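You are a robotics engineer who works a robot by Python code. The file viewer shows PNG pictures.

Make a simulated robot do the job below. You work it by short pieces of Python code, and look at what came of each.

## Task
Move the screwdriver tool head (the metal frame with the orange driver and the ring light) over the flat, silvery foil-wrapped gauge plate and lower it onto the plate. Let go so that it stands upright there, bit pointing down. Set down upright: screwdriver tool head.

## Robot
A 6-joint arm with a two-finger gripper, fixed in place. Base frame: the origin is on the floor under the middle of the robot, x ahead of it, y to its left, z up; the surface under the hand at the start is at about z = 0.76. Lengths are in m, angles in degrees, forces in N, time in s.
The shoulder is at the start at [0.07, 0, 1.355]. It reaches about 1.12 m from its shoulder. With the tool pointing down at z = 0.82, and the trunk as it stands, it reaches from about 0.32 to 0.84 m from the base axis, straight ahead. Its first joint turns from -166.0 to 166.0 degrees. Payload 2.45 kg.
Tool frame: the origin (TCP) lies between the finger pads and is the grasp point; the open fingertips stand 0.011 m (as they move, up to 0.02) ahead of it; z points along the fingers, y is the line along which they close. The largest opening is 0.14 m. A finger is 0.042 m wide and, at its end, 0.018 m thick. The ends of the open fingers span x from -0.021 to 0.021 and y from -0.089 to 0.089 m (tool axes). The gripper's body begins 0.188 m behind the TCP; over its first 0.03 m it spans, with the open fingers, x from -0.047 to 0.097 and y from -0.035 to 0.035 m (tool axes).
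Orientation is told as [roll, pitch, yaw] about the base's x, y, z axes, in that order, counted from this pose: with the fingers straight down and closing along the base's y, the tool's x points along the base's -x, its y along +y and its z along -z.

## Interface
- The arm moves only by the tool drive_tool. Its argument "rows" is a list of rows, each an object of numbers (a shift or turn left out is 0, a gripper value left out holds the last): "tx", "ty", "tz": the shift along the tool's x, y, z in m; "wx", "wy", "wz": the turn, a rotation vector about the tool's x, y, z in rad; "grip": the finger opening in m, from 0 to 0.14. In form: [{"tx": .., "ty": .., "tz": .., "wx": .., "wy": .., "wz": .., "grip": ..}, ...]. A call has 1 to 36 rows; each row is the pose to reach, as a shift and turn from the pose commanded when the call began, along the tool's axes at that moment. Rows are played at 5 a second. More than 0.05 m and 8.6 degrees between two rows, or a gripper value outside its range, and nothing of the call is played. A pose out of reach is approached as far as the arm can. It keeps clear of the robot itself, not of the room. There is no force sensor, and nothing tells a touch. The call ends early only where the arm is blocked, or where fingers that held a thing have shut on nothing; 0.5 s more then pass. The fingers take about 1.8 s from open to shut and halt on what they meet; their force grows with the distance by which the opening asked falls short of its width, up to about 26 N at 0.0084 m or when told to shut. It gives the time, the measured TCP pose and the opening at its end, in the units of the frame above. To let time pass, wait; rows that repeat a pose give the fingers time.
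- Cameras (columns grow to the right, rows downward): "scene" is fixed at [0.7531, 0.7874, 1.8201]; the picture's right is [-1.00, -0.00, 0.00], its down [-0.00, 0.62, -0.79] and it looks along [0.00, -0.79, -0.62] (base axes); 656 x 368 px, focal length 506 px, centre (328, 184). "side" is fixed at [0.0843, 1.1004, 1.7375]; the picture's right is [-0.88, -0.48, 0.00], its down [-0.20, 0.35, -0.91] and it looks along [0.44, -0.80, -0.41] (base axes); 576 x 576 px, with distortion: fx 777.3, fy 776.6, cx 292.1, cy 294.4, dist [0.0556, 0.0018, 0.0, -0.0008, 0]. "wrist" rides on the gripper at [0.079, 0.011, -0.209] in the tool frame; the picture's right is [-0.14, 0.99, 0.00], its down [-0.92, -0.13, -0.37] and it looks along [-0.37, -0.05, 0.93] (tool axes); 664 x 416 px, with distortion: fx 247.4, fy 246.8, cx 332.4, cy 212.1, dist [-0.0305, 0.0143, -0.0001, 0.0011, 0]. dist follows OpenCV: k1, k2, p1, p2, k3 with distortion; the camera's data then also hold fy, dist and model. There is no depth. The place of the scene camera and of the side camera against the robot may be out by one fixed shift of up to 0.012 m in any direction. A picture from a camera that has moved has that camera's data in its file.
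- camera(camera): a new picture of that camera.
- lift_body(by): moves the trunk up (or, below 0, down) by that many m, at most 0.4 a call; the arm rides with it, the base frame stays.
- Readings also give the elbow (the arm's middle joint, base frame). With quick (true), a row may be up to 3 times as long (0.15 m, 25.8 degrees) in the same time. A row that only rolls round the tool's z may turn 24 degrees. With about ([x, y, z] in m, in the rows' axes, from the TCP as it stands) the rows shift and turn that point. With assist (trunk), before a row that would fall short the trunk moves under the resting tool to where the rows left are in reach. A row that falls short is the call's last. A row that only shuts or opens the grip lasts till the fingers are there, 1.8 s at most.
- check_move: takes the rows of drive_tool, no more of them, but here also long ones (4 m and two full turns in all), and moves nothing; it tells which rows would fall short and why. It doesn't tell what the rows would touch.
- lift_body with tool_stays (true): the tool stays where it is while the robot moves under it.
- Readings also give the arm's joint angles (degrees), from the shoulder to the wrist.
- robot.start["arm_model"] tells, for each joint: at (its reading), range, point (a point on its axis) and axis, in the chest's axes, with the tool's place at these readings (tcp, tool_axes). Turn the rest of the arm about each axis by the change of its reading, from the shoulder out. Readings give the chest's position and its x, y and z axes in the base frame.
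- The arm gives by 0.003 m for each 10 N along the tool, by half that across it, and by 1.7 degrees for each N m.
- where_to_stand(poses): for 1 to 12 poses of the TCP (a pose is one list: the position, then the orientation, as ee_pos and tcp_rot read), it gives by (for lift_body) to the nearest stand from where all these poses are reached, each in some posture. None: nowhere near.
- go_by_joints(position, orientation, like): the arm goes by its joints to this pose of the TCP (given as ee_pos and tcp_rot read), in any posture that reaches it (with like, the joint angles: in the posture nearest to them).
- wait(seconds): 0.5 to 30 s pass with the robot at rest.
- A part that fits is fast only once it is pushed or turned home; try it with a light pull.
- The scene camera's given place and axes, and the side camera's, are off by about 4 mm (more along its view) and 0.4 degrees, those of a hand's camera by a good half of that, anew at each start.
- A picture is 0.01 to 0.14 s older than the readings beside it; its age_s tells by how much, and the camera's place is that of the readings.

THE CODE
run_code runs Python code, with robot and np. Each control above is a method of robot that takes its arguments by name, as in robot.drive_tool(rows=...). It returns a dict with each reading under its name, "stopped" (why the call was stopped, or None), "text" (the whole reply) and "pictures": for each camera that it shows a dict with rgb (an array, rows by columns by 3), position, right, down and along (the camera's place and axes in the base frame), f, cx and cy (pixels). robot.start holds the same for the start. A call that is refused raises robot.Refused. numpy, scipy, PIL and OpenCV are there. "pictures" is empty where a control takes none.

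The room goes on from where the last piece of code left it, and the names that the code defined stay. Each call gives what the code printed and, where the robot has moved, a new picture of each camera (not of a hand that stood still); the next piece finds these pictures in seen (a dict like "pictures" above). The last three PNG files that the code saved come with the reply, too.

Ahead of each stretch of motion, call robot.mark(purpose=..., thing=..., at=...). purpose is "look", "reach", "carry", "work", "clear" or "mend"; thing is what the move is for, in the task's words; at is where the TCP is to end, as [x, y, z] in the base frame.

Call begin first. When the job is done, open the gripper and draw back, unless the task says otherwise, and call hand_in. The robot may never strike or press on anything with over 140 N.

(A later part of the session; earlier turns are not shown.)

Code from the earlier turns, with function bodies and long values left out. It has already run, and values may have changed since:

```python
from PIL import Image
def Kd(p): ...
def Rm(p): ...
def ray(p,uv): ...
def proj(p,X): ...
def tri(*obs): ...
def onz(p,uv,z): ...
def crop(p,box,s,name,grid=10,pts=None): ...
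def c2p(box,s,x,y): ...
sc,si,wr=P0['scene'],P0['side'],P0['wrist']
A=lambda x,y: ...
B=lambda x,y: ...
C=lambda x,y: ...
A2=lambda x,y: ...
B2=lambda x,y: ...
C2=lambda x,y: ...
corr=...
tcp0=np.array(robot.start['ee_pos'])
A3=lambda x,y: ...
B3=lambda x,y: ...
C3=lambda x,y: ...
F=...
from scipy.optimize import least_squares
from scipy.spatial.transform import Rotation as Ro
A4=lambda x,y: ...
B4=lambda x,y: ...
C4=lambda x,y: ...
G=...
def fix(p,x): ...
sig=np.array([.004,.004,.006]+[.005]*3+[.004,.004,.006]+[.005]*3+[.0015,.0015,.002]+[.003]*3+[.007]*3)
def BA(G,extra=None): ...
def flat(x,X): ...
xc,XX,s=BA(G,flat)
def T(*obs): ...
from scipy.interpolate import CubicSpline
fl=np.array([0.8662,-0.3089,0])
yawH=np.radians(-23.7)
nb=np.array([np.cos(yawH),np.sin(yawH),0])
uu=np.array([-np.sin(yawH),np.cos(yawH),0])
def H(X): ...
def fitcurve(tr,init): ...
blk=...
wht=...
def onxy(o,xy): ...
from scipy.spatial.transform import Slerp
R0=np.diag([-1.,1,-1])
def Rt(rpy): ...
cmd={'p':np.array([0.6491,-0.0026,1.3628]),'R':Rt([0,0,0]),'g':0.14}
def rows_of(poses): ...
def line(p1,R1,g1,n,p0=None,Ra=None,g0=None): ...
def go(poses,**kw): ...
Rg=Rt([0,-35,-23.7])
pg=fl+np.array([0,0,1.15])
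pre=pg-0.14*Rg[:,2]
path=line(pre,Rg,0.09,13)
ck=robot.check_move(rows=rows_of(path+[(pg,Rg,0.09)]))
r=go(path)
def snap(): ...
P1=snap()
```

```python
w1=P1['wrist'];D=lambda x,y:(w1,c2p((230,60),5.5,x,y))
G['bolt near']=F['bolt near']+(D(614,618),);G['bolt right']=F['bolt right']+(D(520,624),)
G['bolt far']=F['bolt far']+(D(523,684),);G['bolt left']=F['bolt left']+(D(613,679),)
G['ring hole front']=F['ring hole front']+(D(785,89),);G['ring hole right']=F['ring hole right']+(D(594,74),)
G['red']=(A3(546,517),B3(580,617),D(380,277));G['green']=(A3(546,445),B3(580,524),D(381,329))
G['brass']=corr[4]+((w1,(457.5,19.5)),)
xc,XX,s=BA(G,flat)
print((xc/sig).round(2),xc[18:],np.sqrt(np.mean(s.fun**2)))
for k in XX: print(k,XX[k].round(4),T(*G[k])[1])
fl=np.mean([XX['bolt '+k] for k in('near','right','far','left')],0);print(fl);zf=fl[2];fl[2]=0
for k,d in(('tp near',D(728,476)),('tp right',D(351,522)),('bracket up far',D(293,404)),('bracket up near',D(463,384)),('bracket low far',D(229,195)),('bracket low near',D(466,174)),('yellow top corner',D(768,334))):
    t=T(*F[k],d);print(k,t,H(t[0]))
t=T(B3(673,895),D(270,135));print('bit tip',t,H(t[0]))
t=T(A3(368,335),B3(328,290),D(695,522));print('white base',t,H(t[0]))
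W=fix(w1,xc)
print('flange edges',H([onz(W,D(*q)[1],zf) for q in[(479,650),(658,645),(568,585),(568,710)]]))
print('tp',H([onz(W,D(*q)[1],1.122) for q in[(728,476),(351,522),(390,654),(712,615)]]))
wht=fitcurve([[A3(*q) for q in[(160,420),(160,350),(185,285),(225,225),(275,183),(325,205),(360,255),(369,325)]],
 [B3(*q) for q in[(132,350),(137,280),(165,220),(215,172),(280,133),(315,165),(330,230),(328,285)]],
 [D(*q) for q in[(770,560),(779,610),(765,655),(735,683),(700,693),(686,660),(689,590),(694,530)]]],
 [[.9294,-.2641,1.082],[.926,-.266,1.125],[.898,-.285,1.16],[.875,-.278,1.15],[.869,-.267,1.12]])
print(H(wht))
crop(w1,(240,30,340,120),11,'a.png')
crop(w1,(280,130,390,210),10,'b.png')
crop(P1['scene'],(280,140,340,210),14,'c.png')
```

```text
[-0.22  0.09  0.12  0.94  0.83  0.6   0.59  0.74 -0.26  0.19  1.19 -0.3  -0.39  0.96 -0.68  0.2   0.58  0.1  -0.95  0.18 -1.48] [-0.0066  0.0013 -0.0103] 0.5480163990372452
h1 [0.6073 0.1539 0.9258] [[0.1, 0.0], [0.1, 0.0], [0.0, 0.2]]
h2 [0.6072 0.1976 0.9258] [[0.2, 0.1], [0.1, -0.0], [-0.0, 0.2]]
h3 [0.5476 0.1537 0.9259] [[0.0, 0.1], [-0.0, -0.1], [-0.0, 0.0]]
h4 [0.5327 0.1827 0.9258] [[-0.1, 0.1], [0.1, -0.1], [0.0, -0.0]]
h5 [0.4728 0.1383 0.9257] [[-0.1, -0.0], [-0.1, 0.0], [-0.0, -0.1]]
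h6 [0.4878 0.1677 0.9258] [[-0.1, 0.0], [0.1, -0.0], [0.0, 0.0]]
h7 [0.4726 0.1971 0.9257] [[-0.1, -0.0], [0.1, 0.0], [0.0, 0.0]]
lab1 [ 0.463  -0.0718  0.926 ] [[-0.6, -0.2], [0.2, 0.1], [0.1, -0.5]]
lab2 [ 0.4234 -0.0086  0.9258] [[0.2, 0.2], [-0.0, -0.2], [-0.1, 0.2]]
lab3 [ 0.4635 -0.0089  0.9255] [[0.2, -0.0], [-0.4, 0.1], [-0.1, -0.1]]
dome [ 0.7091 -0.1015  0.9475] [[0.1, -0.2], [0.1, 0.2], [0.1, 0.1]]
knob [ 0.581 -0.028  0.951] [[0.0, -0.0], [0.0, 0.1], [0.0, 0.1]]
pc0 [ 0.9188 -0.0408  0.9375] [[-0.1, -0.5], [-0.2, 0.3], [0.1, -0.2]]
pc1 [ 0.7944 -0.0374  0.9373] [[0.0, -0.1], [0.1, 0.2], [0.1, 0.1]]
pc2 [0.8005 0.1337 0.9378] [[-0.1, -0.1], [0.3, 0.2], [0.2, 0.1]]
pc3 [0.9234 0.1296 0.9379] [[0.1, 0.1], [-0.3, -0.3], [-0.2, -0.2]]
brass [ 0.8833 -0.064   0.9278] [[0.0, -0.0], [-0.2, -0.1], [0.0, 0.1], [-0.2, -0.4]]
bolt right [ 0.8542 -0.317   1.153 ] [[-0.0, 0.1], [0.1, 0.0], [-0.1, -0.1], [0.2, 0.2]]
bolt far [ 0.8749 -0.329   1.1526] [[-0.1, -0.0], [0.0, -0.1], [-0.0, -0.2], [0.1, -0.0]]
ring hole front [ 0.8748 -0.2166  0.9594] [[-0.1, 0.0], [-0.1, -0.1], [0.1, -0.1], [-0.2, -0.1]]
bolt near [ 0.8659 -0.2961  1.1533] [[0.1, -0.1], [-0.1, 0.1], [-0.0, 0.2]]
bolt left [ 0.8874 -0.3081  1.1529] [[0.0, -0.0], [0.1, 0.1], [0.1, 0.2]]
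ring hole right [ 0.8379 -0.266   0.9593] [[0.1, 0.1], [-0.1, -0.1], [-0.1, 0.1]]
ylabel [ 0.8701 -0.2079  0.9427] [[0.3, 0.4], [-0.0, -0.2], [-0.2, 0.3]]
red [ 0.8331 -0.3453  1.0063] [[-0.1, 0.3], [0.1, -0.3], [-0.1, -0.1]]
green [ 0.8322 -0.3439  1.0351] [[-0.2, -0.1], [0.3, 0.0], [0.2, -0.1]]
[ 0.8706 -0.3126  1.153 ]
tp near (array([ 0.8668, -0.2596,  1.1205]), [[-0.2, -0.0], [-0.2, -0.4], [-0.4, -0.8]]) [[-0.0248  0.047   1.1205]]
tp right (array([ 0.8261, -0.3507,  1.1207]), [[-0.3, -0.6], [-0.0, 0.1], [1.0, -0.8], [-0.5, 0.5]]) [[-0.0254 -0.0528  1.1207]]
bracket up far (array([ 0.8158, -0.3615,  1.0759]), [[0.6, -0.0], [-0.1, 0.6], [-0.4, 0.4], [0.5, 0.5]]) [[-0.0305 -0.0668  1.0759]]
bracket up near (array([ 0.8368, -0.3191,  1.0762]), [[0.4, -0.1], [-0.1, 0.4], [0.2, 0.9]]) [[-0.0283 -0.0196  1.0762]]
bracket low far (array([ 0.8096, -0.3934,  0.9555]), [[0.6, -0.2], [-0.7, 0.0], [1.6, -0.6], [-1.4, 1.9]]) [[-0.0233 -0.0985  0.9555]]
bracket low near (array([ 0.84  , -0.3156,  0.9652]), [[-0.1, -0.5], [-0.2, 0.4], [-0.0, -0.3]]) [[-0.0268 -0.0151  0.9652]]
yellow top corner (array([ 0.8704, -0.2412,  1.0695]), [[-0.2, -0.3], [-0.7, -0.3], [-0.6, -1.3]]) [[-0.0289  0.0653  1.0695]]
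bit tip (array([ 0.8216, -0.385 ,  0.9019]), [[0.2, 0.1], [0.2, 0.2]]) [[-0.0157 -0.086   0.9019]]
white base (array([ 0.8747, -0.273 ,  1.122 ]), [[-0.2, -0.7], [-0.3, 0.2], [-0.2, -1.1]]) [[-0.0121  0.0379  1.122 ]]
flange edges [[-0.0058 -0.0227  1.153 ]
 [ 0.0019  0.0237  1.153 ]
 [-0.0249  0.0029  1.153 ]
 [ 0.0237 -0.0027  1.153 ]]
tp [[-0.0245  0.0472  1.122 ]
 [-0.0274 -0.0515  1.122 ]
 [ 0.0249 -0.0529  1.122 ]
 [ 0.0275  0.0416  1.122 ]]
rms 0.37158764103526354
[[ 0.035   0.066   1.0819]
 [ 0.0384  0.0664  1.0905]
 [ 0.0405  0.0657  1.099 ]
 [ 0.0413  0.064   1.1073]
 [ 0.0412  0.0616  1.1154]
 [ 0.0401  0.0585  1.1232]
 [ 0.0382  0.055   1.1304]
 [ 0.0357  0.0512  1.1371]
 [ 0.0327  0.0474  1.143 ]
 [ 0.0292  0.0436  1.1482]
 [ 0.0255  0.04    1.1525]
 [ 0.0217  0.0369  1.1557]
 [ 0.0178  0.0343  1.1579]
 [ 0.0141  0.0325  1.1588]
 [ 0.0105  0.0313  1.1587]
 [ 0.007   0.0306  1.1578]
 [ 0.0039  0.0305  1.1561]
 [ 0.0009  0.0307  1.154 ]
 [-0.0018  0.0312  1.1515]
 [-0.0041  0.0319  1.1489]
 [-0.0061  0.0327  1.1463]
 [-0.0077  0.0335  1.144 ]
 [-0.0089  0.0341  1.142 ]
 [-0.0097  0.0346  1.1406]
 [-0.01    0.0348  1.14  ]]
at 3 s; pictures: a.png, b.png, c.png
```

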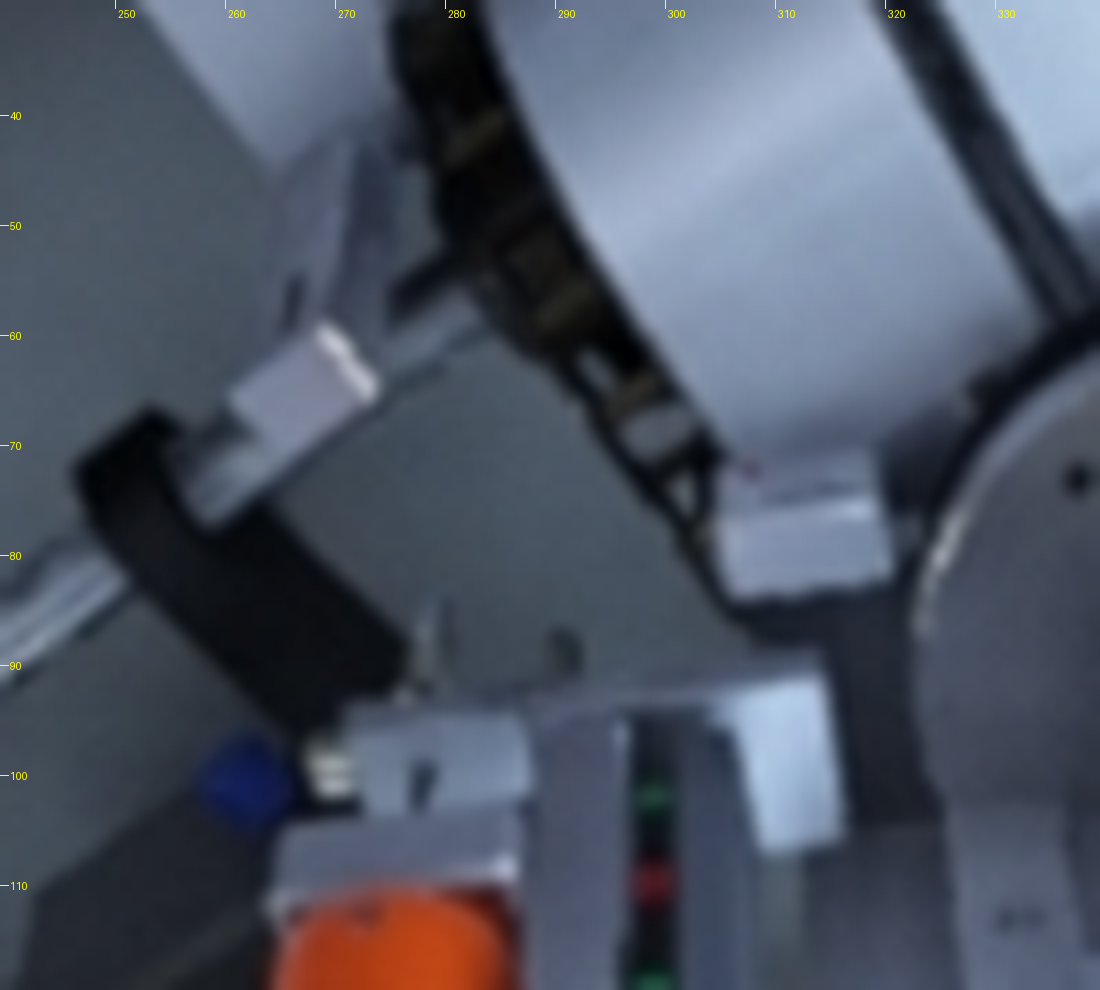

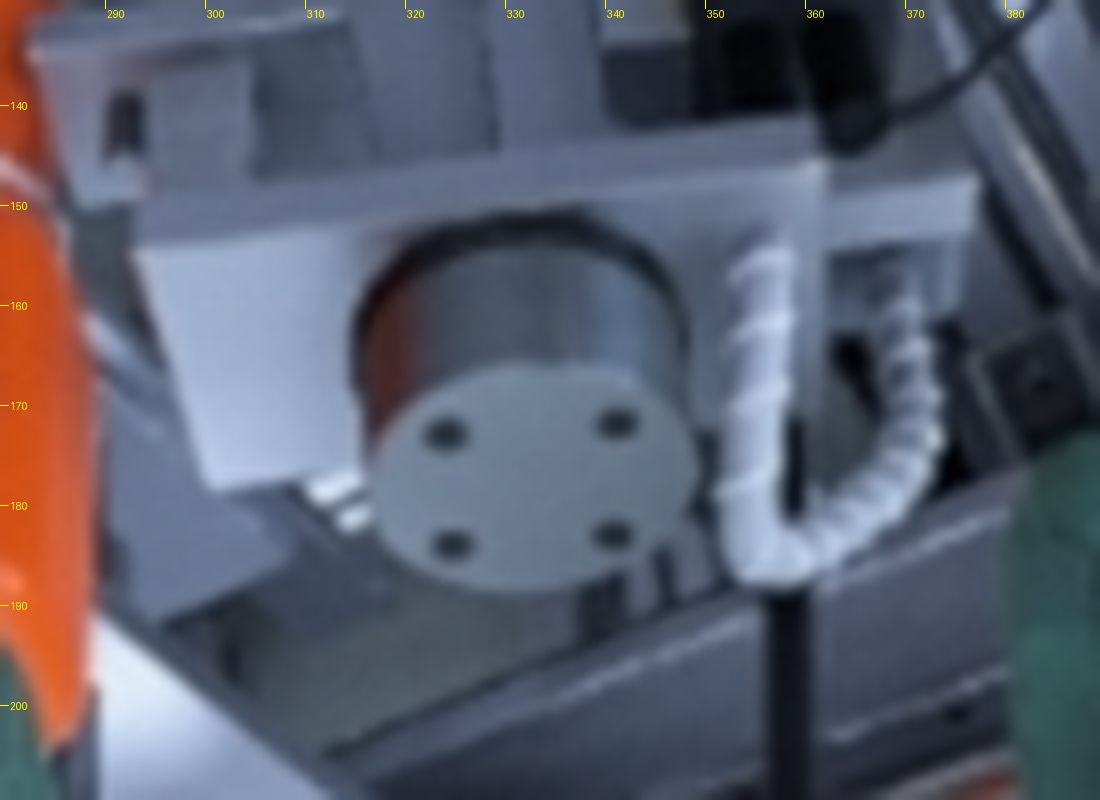

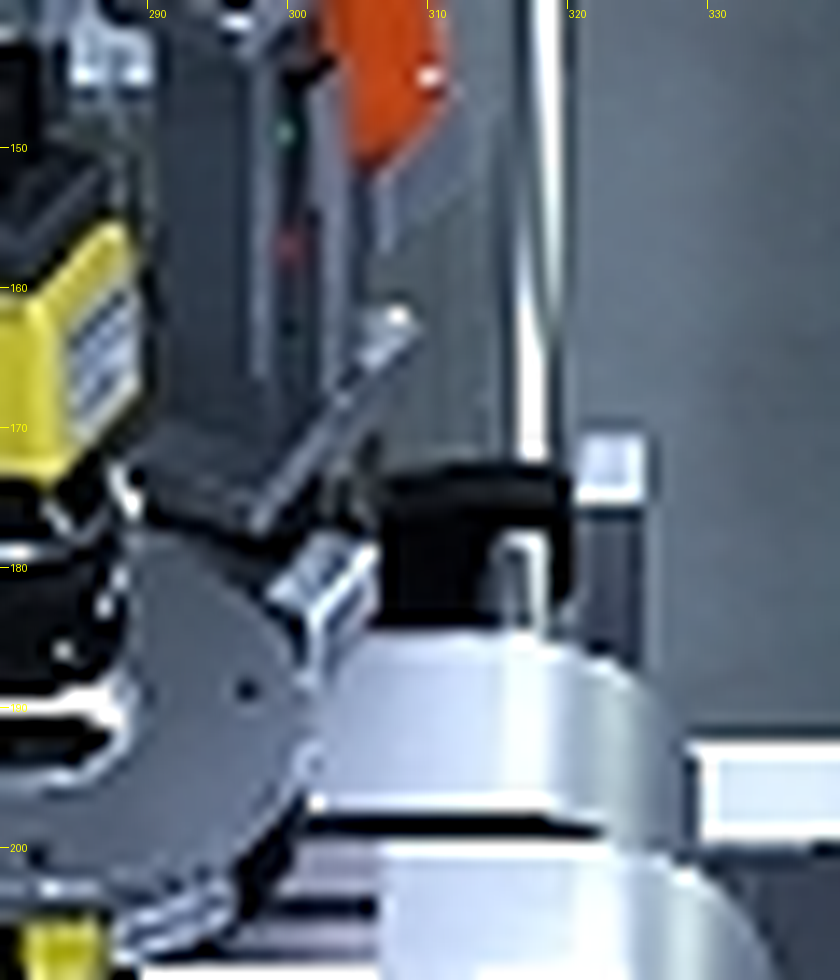

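```python
s1=P1['side'];B5=lambda x,y:(s1,c2p((220,150),5,x,y))
dt=T(A(415,253),B(530,305),C3(240,548));print('driver top',dt,H(dt[0]))
d0=dt[0]
blk=fitcurve([[A(*q) for q in[(415,215),(413,160),(408,118),(382,102),(345,128),(300,182),(262,250),(235,320),(222,390),(217,480),(217,525)]],
 [B(*q) for q in[(530,260),(530,190),(518,135),(475,110),(430,120),(365,158),(325,195),(298,232),(270,295),(250,370),(235,470),(228,540)]],
 [C3(*q) for q in[(200,580),(150,620),(95,678),(62,740),(90,795),(170,820),(280,825),(390,818),(470,803)]],
 [D(*q) for q in[(708,730),(707,830),(702,920),(675,990),(610,1050),(520,1095)]]],
 [d0,d0+[0,0,.045],d0+[.008,.016,.088],[.86,-.335,1.275],[.888,-.30,1.242],[.91,-.292,1.18],[.92,-.285,1.09]])
print(H(blk))
# driver body outline check
def HW(h): h=np.atleast_2d(h);return fl+np.outer(h[:,0],nb)+np.outer(h[:,1],uu)+np.outer(h[:,2],[0,0,1])
box=np.array([[ -0.015+a*0.019,-0.085+b*0.022,z] for a in(-1,1) for b in(-1,1) for z in(1.125,1.188)])
crop(fix(w1,xc),(230,100,400,280),6,'a.png',pts=np.r_[HW(box),blk,wht])
crop(fix(si,xc),(280,190,360,270),10,'b.png',pts=HW(box))
crop(fix(sc,xc),(270,70,330,130),14,'c.png',pts=HW(box))
```

```text
driver top (array([ 0.8227, -0.3847,  1.1911]), [[-0.2, -0.2], [-0.5, -0.2], [-0.1, -0.9]]) [[-0.0148 -0.0853  1.1911]]
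rms 0.18502335986248203
[[-0.0147 -0.0851  1.1911]
 [-0.0156 -0.085   1.2028]
 [-0.0163 -0.0851  1.2154]
 [-0.0167 -0.0851  1.2282]
 [-0.0168 -0.0848  1.2408]
 [-0.0166 -0.0836  1.2527]
 [-0.0161 -0.0814  1.2633]
 [-0.0153 -0.0776  1.2722]
 [-0.0141 -0.0721  1.2787]
 [-0.0126 -0.0646  1.2825]
 [-0.0108 -0.0553  1.284 ]
 [-0.009  -0.0448  1.2834]
 [-0.0074 -0.0334  1.2814]
 [-0.0059 -0.0216  1.2781]
 [-0.0043 -0.0101  1.2736]
 [-0.0021  0.0005  1.2677]
 [ 0.0011  0.0095  1.2601]
 [ 0.0055  0.0164  1.2508]
 [ 0.0108  0.0215  1.2396]
 [ 0.0166  0.0253  1.2262]
 [ 0.0224  0.0282  1.2105]
 [ 0.0277  0.0308  1.1923]
 [ 0.0319  0.0334  1.1714]
 [ 0.0347  0.0367  1.1477]
 [ 0.0355  0.041   1.121 ]]
at 3 s; pictures: a.png, b.png, c.png
```

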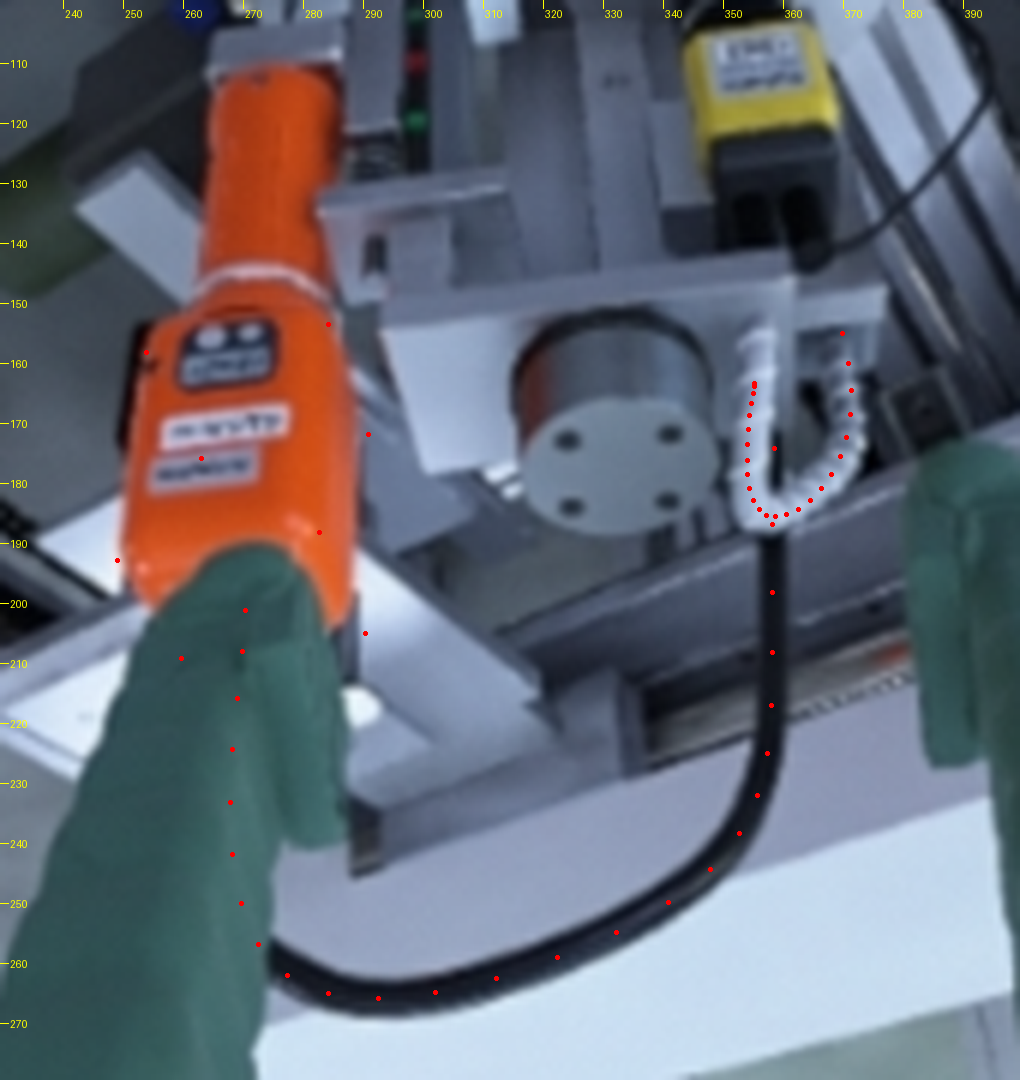

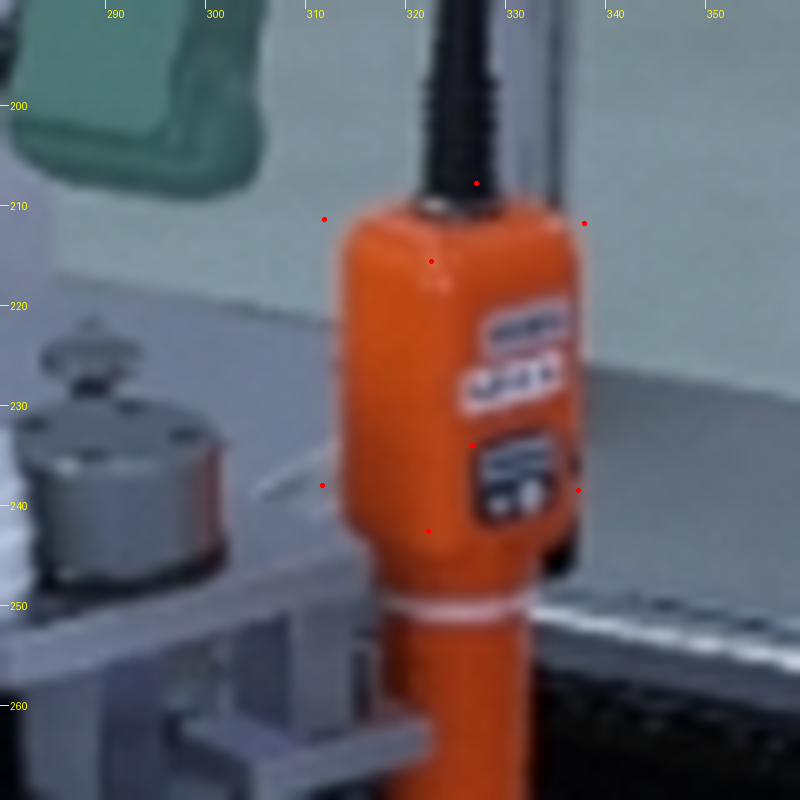

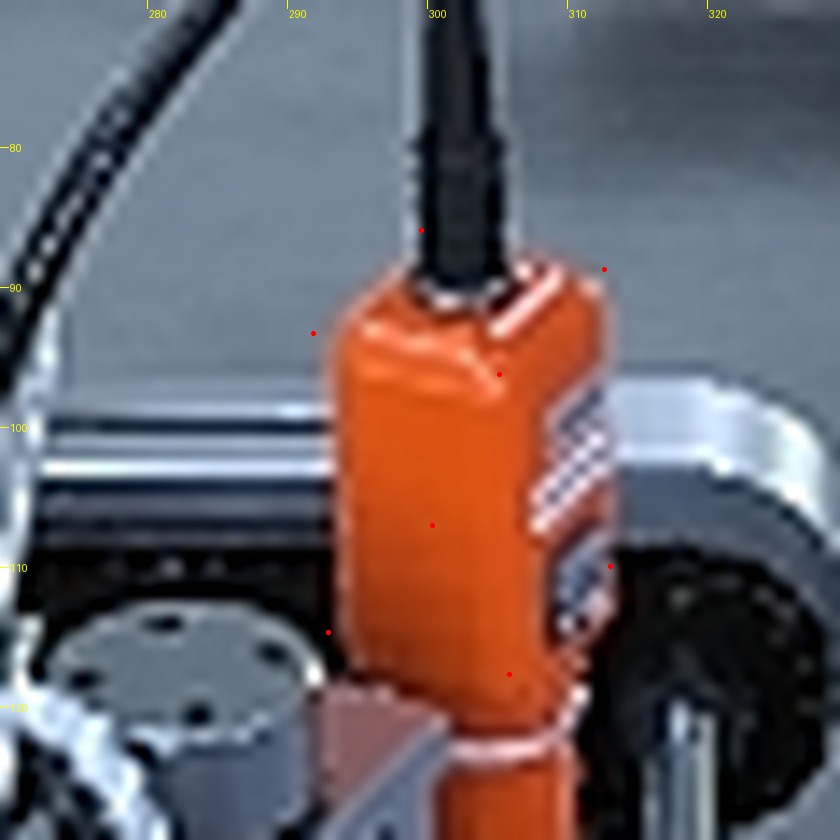

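```python
def tool_pt(p,uv,xt,tp,tR):
    o,v=ray(fix(p,xc),uv);o=tR.T@(o-tp);v=tR.T@v;return (o+v*(xt-o[0])/v[0]).round(4)
tR0=Rt([0,.1,0]);tp1=np.array(r['ee_pos']);tR1=Rt(r['tcp_rot'])
print([tool_pt(wr,q,-0.019,tcp0,tR0) for q in[(261,246),(410.5,226.5)]])
print([tool_pt(w1,q,-0.019,tp1,tR1) for q in[(287.5,240),(384,227.5)]])
crop(wr,(215,180,285,260),12,'a.png');crop(w1,(365,165,435,245),12,'b.png')
def finger_pts(w,step=0.002):
    al=np.arcsin(w/2/0.178)
    P=[]
    for z in np.arange(-0.17,0.0201,step):
        hw=0.021 if z>-0.02 else 0.015
        if z>0.014: hw=0.015+np.sqrt(max(0.006**2-(z-0.014)**2,0))
        yi=0 if z>-0.02 else 0.005
        yo=0.018+(0.02-z)/0.19*0.016
        for x in np.linspace(-hw,hw,15):
            P+= [(x,yi,z),(x,yo if abs(x)<=0.0151 or z>0.005 else 0.01,z)]
        for y in np.linspace(yi,yo,8):
            h=hw if (y<0.01 or z>0.005) else 0.015
            P+=[(h,y,z),(-h,y,z)]
    P=np.array(P);y=P[:,1]-0.02;z=P[:,2]+0.175
    Q=np.c_[P[:,0],0.02+y*np.cos(al)+z*np.sin(al),-0.175-y*np.sin(al)+z*np.cos(al)]
    return np.r_[Q,Q*[1,-1,1]]
from scipy.spatial import cKDTree
def dens(c): t=np.arange(len(c));return np.c_[[np.interp(np.linspace(0,t[-1],300),t,c[:,i]) for i in range(3)]].T
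tw=cKDTree(dens(np.r_[H(wht),[[-0.012,0.038,1.121]]]));tb=cKDTree(dens(H(blk)))
def sdbox(P,c,h,r=0):
    q=np.abs(P-c)-(np.array(h)-r);return np.linalg.norm(np.maximum(q,0),axis=1)+np.minimum(q.max(1),0)-r
FP=finger_pts(0.055)
def clear(th,tilt,da,z,FP=FP):
    R=Rt([0,-tilt,th]);p=np.array([da*np.cos(np.radians(th)),da*np.sin(np.radians(th)),z]);P=FP@R.T+p
    c=[tw.query(P)[0].min()-.0038,tb.query(P)[0].min()-.004,sdbox(P,[-.015,-.085,1.155],[.019,.022,.034],.007).min(),sdbox(P,[0,-.003,1.116],[.026,.05,.005]).min()]
    # flange top edge in pad coordinates
    e=R.T@(np.array([0,0,1.153])-p)
    return np.array(c),e
for th in(0,20,25,30,35,40,45):
  for tilt in(25,30,35,45):
    best=None
    for da in np.arange(-0.024,0.001,0.002):
      for z in(1.148,1.151,1.154):
        c,e=clear(th,tilt,da,z);m=min(c.min()*2,0.021-abs(e[0]),0.02-abs(e[2]))
        if best is None or m>best[0]:best=(m,da,z,c,e)
    print(th,tilt,np.round(best[:3],4),best[3],best[4])
```

```text
[array([-0.019 , -0.0675, -0.022 ]), array([-0.019 ,  0.0627, -0.0197])]
[array([-0.019 , -0.0441, -0.0179]), array([-0.019 ,  0.0411, -0.0171])]
0 25 [-0.0046 -0.008   1.151 ] [-0.0023  0.0134  0.0148  0.0048] [-0.0081  0.      0.0016]
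0 30 [-0.0051 -0.008   1.154 ] [-0.0025  0.0124  0.0148  0.007 ] [-0.0064  0.      0.0049]
0 35 [-0.0048 -0.022   1.154 ] [-0.0024  0.0258  0.0148  0.0066] [-0.0174  0.      0.0134]
0 45 [-0.0046 -0.02    1.151 ] [-0.0023  0.0235  0.0148  0.003 ] [-0.0156  0.      0.0127]
20 25 [-0.0006 -0.024   1.154 ] [-0.0003  0.027   0.0045  0.0078] [-0.0213 -0.      0.011 ]
20 30 [-0.0001 -0.024   1.154 ] [-0.0001  0.027   0.0043  0.007 ] [-0.0203 -0.      0.0129]
20 35 [ 0.0015 -0.024   1.154 ] [0.0008 0.027  0.0042 0.0065] [-0.0191 -0.      0.0146]
20 45 [ 0.0023 -0.024   1.154 ] [0.002  0.0268 0.0041 0.006 ] [-0.0163 -0.      0.0177]
25 25 [ 0.0008 -0.022   1.154 ] [0.0004 0.0232 0.0012 0.0078] [-0.0195  0.      0.0102]
25 30 [ 0.0014 -0.022   1.154 ] [0.0007 0.0232 0.0008 0.007 ] [-0.0186  0.      0.0119]
25 35 [ 0.0011 -0.022   1.154 ] [0.0012 0.0233 0.0006 0.0065] [-0.0174  0.      0.0134]
25 45 [ 0.001 -0.02   1.154] [0.0007 0.0233 0.0005 0.006 ] [-0.0134 -0.      0.0148]
30 25 [-0.0002 -0.02    1.154 ] [ 0.0011  0.017  -0.0001  0.0078] [-0.0177 -0.      0.0094]
30 30 [-0.0019 -0.018   1.154 ] [-0.0005  0.0191 -0.0009  0.007 ] [-0.0151 -0.      0.0099]
30 35 [-0.004 -0.016  1.154] [-0.0019  0.0192 -0.002   0.0065] [-0.0125 -0.      0.01  ]
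30 45 [-0.0056 -0.008   1.148 ] [-0.0028  0.02   -0.0028 -0.    ] [-0.0092  0.      0.0021]
35 25 [ 0.0001 -0.016   1.154 ] [0.0001 0.009  0.0005 0.0078] [-0.0141 -0.      0.0077]
35 30 [-0.0031 -0.016   1.154 ] [-0.0001  0.0144 -0.0016  0.007 ] [-0.0134 -0.      0.0089]
35 35 [-0.0049 -0.012   1.154 ] [-0.0024  0.0146 -0.0017  0.0065] [-0.0093  0.      0.0077]
35 45 [-0.006  0.     1.151] [-0.003   0.0154 -0.0024  0.003 ] [-0.0014  0.     -0.0014]
40 25 [ 0.0009 -0.014   1.154 ] [0.0005 0.0024 0.0009 0.0078] [-0.0123  0.      0.0068]
40 30 [-0.0023 -0.012   1.154 ] [-0.0012  0.0072 -0.0002  0.007 ] [-0.0099 -0.      0.0069]
40 35 [-0.0038 -0.01    1.154 ] [-0.0019  0.0095 -0.0016  0.0065] [-0.0076 -0.      0.0066]
40 45 [-0.0063  0.      1.154 ] [-0.0031  0.01   -0.0023  0.006 ] [0.0007 0.     0.0007]
45 25 [-0.003 -0.016  1.151] [ 0.0044 -0.0015 -0.0014  0.0048] [-0.0153 -0.      0.0049]
45 30 [-0.0002 -0.01    1.154 ] [-0.0001  0.0006  0.001   0.007 ] [-0.0082 -0.      0.0059]
45 35 [-0.0018 -0.008   1.154 ] [-0.0009  0.0035 -0.0009  0.0065] [-0.006  -0.      0.0054]
45 45 [-0.0071  0.      1.154 ] [-0.0036  0.0043 -0.0029  0.006 ] [0.0007 0.     0.0007]
at 3 s; pictures: a.png, b.png
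```

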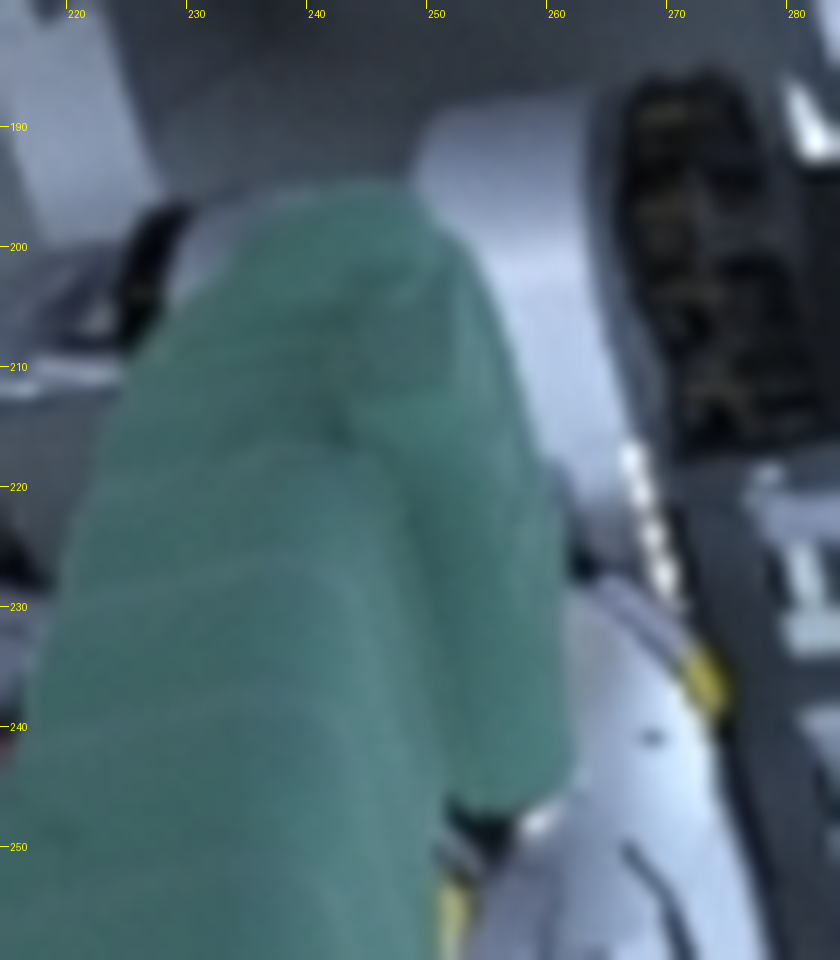

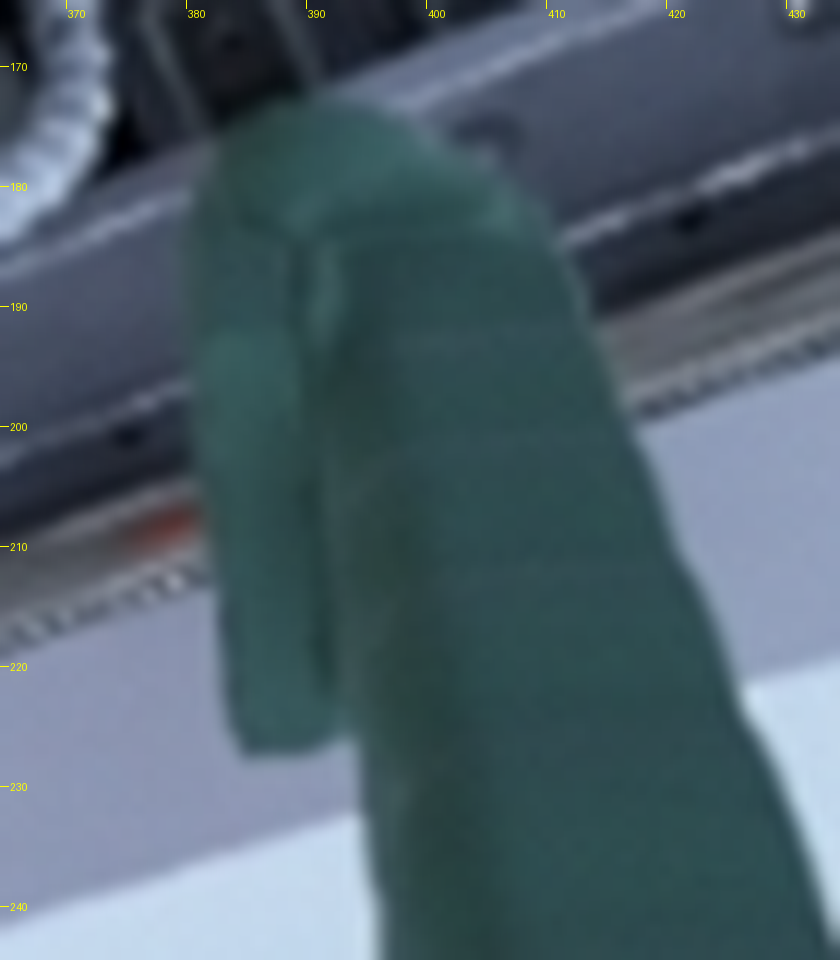

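```python
pg=HW([-0.001,0.008,1.151])[0]
FP2=finger_pts(0.082)
for back in(0,0.01,0.025,0.05):
    R=Rt([0,-35,0]);P=FP2@R.T+np.array([-0.001,0.008,1.151])-back*R[:,2]
    print(back,np.array([tw.query(P)[0].min()-.0038,tb.query(P)[0].min()-.004,sdbox(P,[-.015,-.085,1.155],[.019,.022,.034],.007).min(),sdbox(P,[0,-.003,1.116],[.026,.05,.005]).min()]))
sag=np.array([0,0,0.002])
robot.mark(purpose="reach",thing="screwdriver tool head",at=pg.tolist())
r=go(line(pg+sag-0.025*Rg[:,2],Rg,0.082,7))
P2=snap()
ring=lambda c,rad,z,n=16:HW([[c[0]+rad*np.cos(a),c[1]+rad*np.sin(a),z] for a in np.linspace(0,2*np.pi,n,endpoint=False)])
bolts=np.array([XX['bolt '+k] for k in('near','right','far','left')])
crop(fix(P2['wrist'],xc),(230,100,430,260),5.5,'a.png',pts=np.r_[bolts,ring((0,0),.024,1.153)])
crop(P2['side'],(240,170,360,290),8,'b.png')
crop(P2['scene'],(240,50,340,160),9,'c.png')
```

```text
0 [0.0061 0.0148 0.008  0.0046]
0.01 [0.011  0.0185 0.008  0.0128]
0.025 [0.0171 0.0247 0.008  0.025 ]
0.05 [0.0333 0.0267 0.008  0.0465]
time_s: 4.9
ee_pos: [0.8593, -0.2998, 1.175]
tcp_rot: [0.3, -35.1, -23.9]
opening: 0.0838
joint angles: [20.1, 44.7, 0.0, 80.0, -5.3, 20.3, 8.1]
elbow: [0.3707, -0.1097, 1.6211]
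joints allow a turn about the tool's z of: [160.0, -180.0]
trunk travel left (down, up): [-0.165, 0.065]
chest position: [0.0406, 0.0008, 1.354]
chest axes: [[1.0, 0.0, 0.0], [0.0, 1.0, 0.0], [0.0, 0.0, 1.0]]
stopped None cmd [ 0.8598 -0.2991  1.1735]
at 5 s; pictures: scene, wrist, side, a.png, b.png, c.png
```

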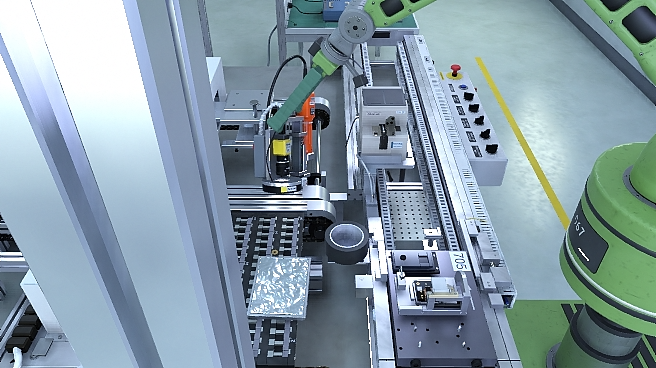

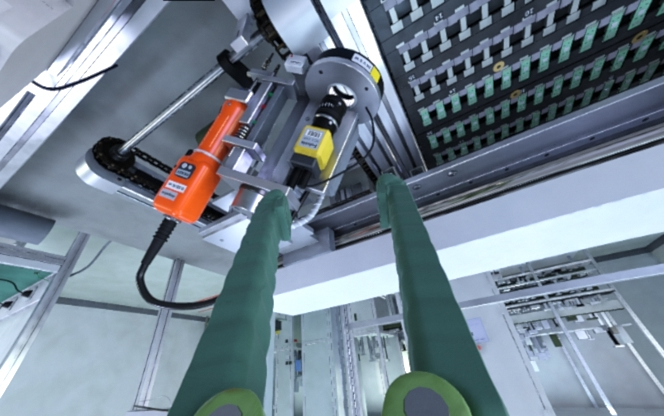

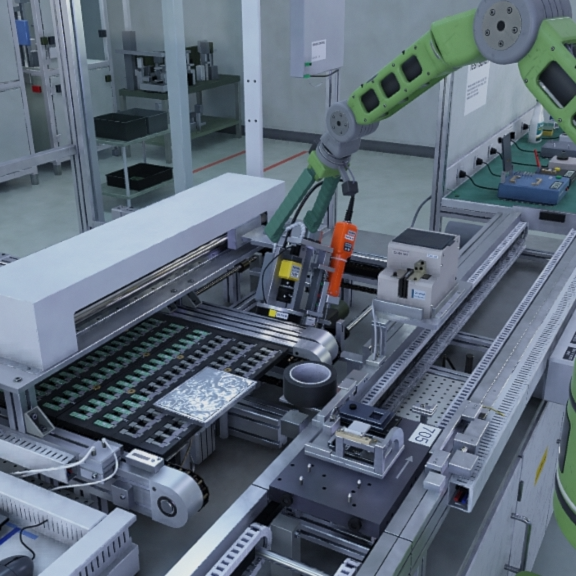

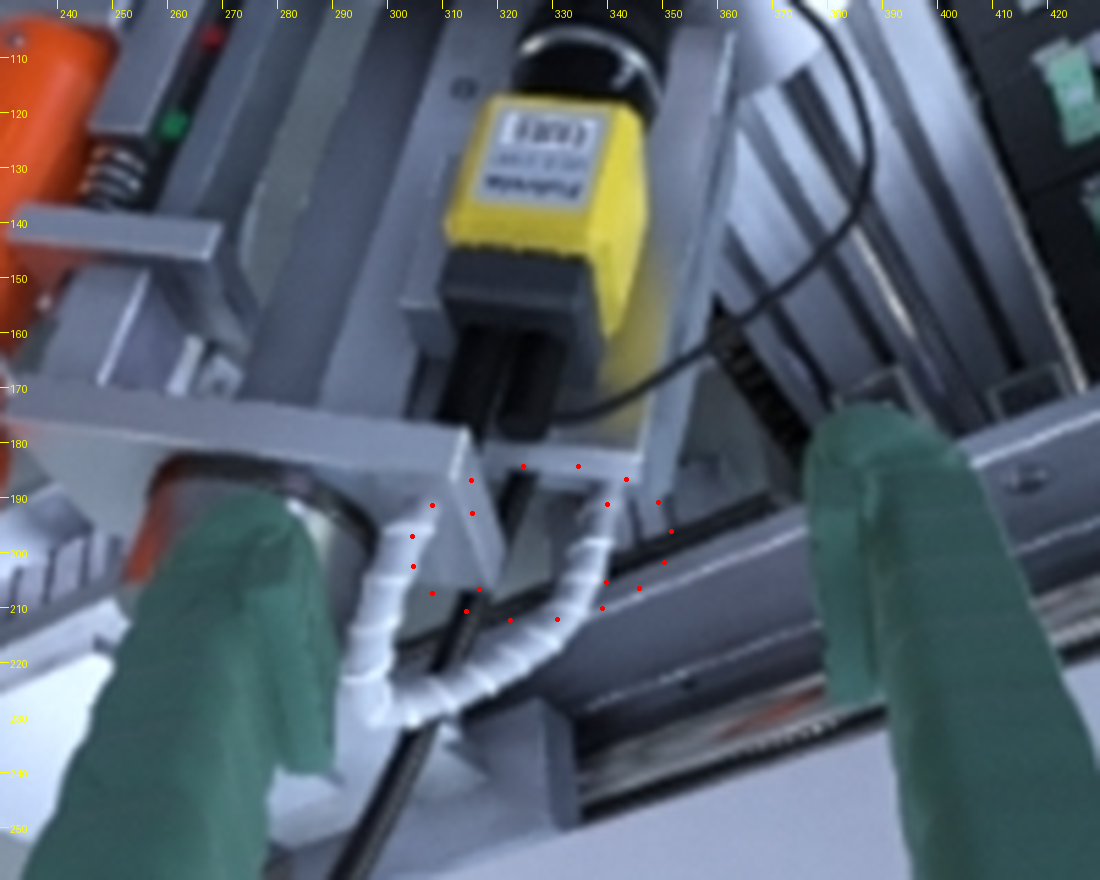

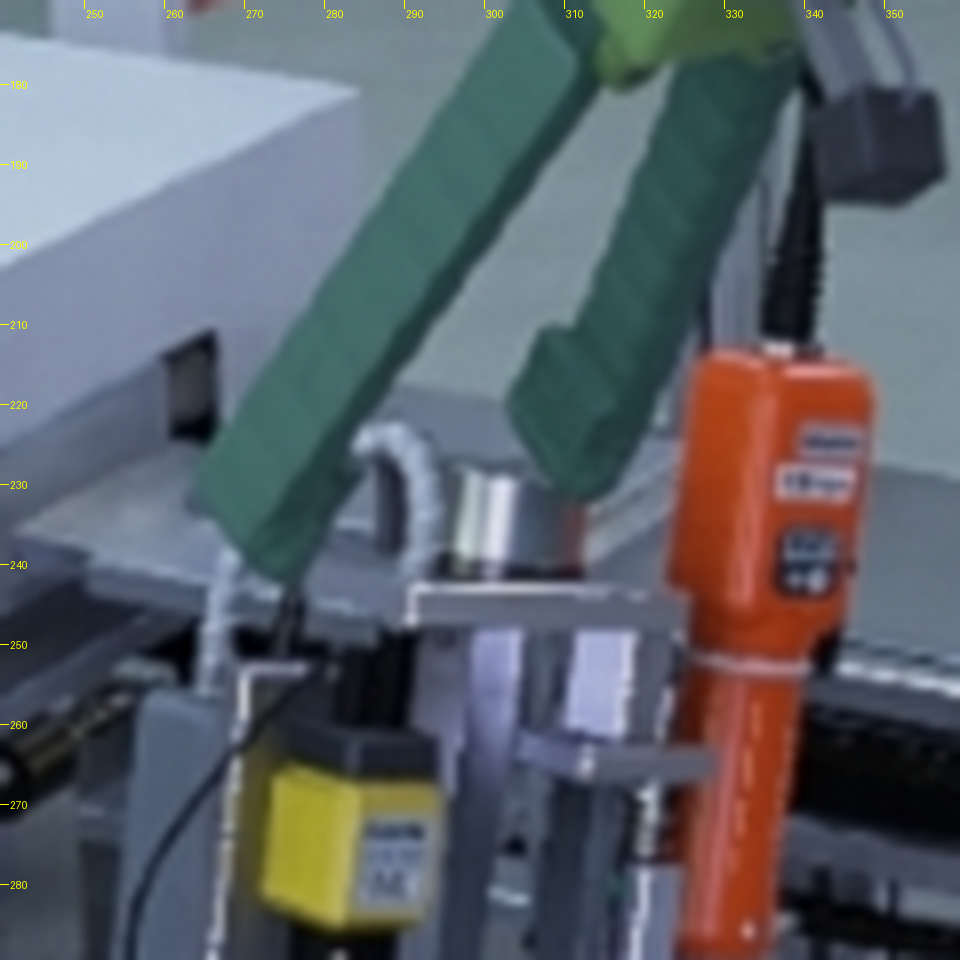

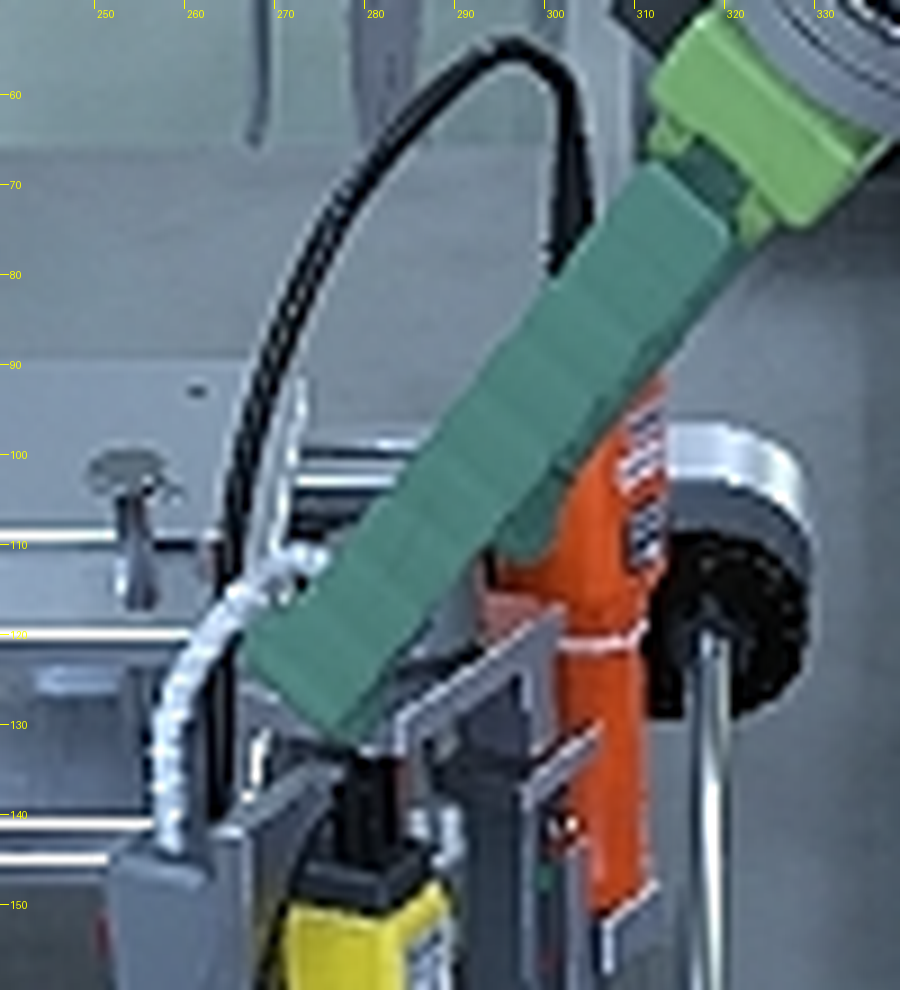

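```python
q=robot.camera(camera='wrist');print(q['text'])
P3=snap()
for n in P3: print(n,np.abs(P3[n]['rgb'].astype(int)-P2[n]['rgb']).mean(),(np.abs(P3[n]['rgb'].astype(int)-P2[n]['rgb']).max(2)>40).sum(),P3[n]['position'],P2[n]['position'])
crop(P3['wrist'],(200,20,400,250),5,'a.png')
crop(P3['side'],(245,210,365,350),8,'b.png')
crop(P3['scene'],(240,100,335,220),9,'c.png')
```

```text
taken
scene 3.3629553839696005 5124 [0.7531 0.7874 1.8201] [0.7531 0.7874 1.8201]
side 3.2921016991383745 7503 [0.0843 1.1004 1.7375] [0.0843 1.1004 1.7375]
wrist 15.8717562557924 29679 [ 0.6935 -0.2171  1.3   ] [ 0.6936 -0.2171  1.2999]
at 5 s; pictures: a.png, b.png, c.png
```

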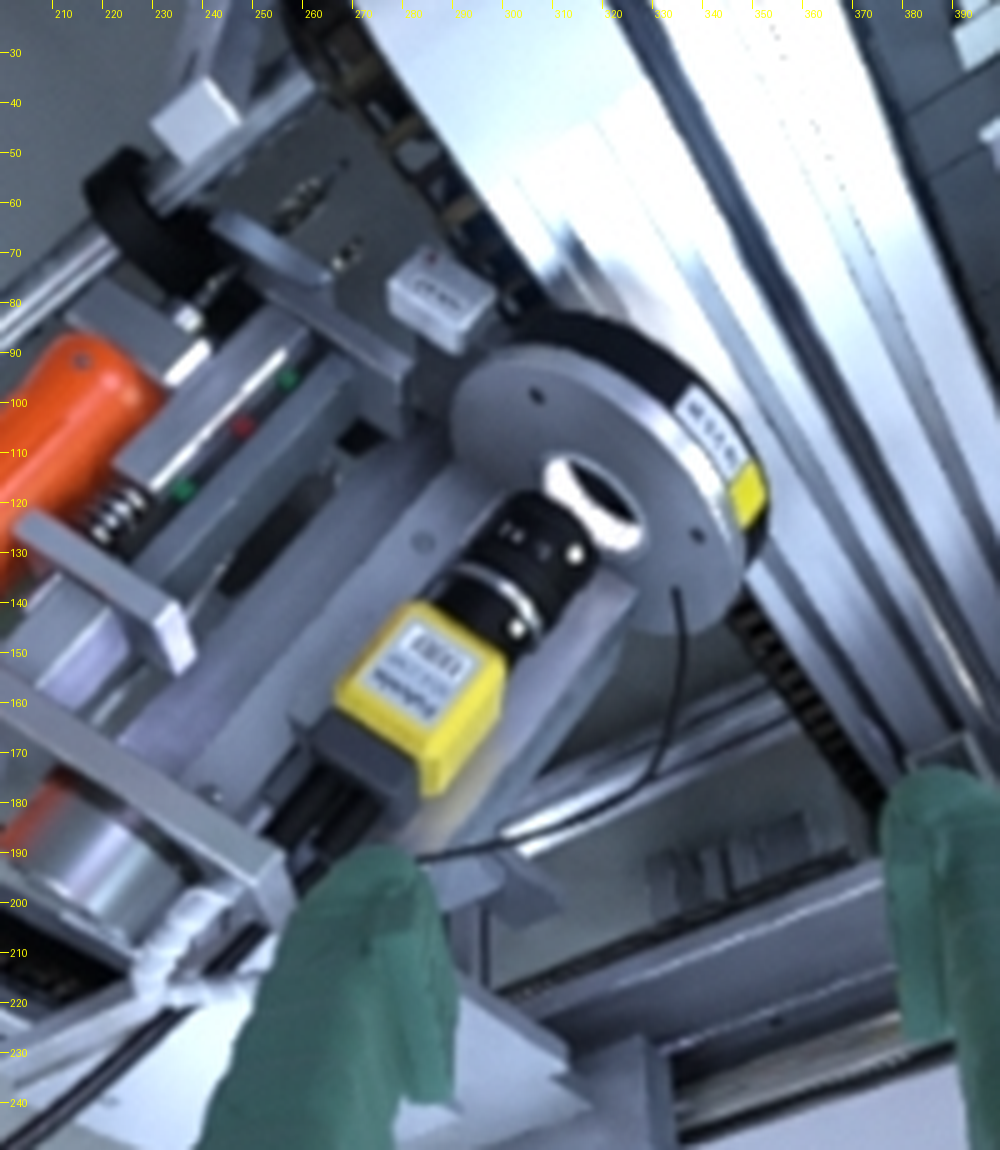

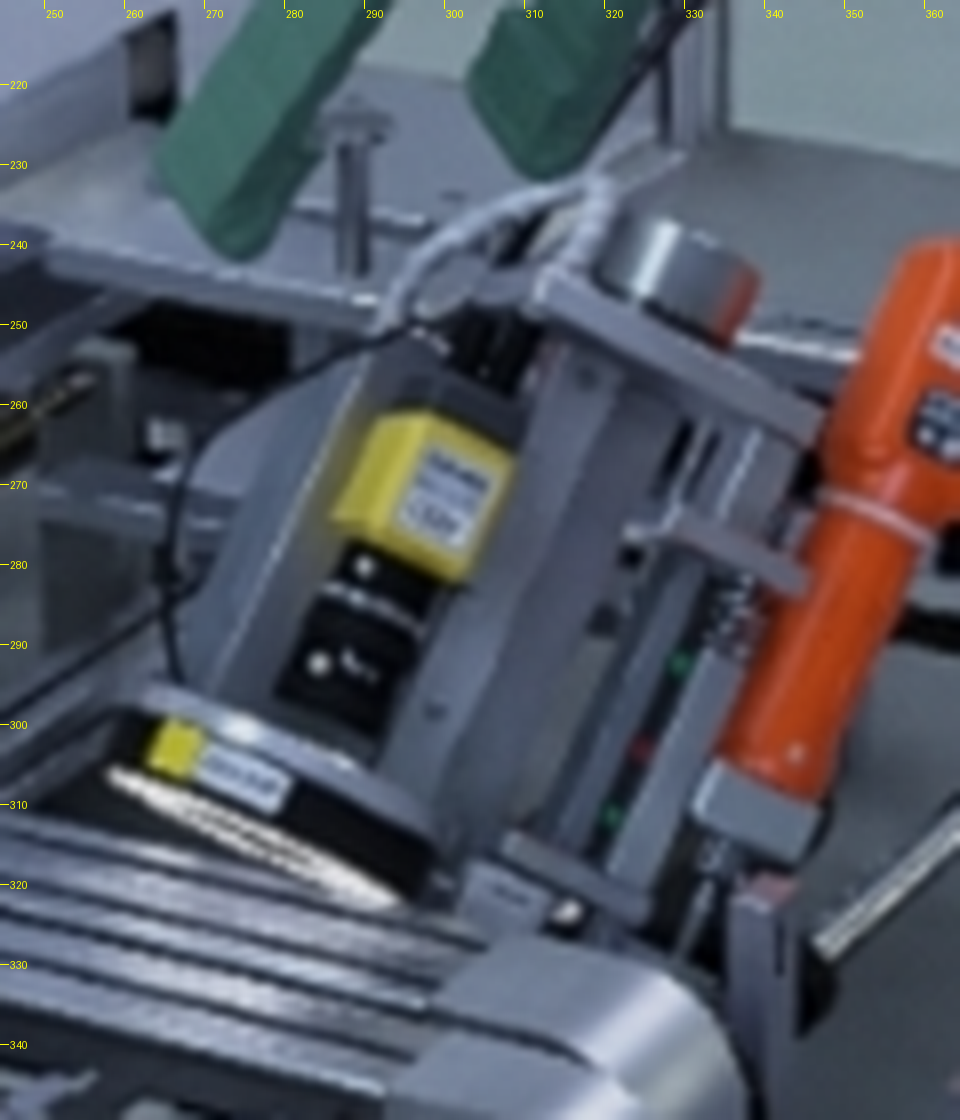

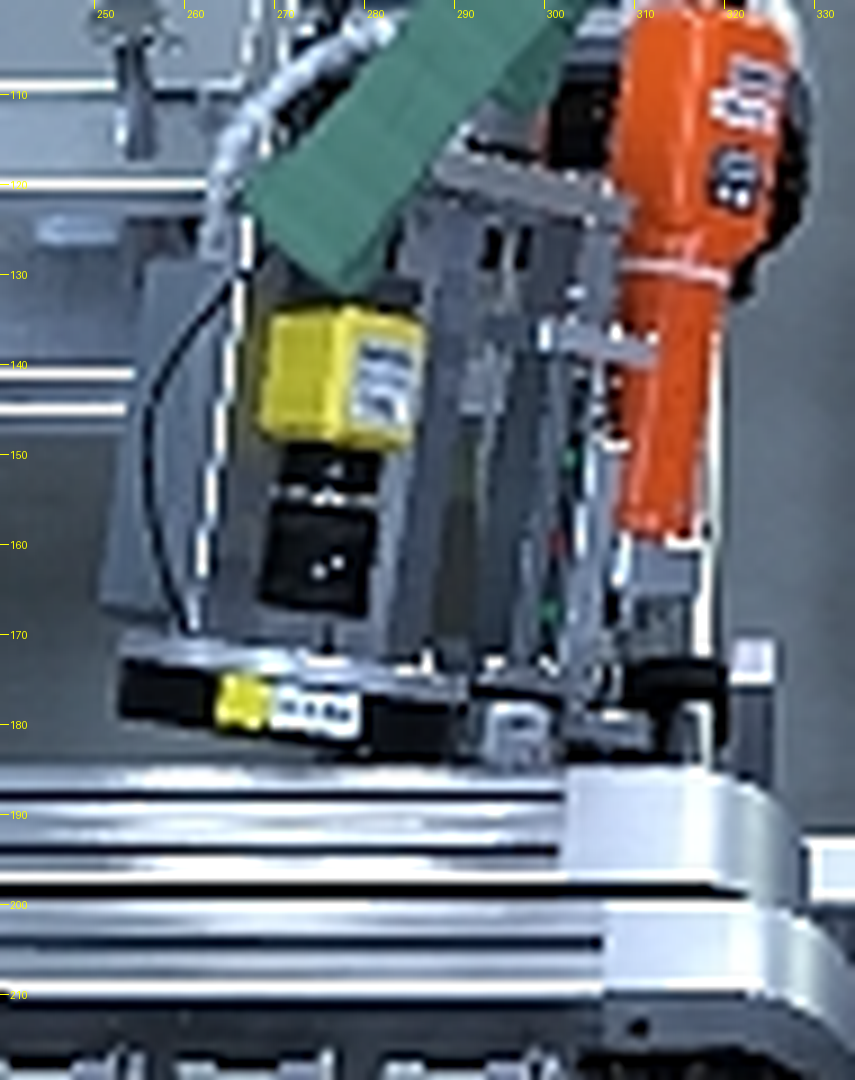

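```python
P4=snap()
Image.fromarray(P4['wrist']['rgb']).resize((1328,832),Image.LANCZOS).save('a.png')
crop(P4['side'],(220,180,440,400),5,'b.png')
crop(P4['scene'],(220,50,400,240),5.5,'c.png')
```

```text
at 5 s; pictures: a.png, b.png, c.png
```

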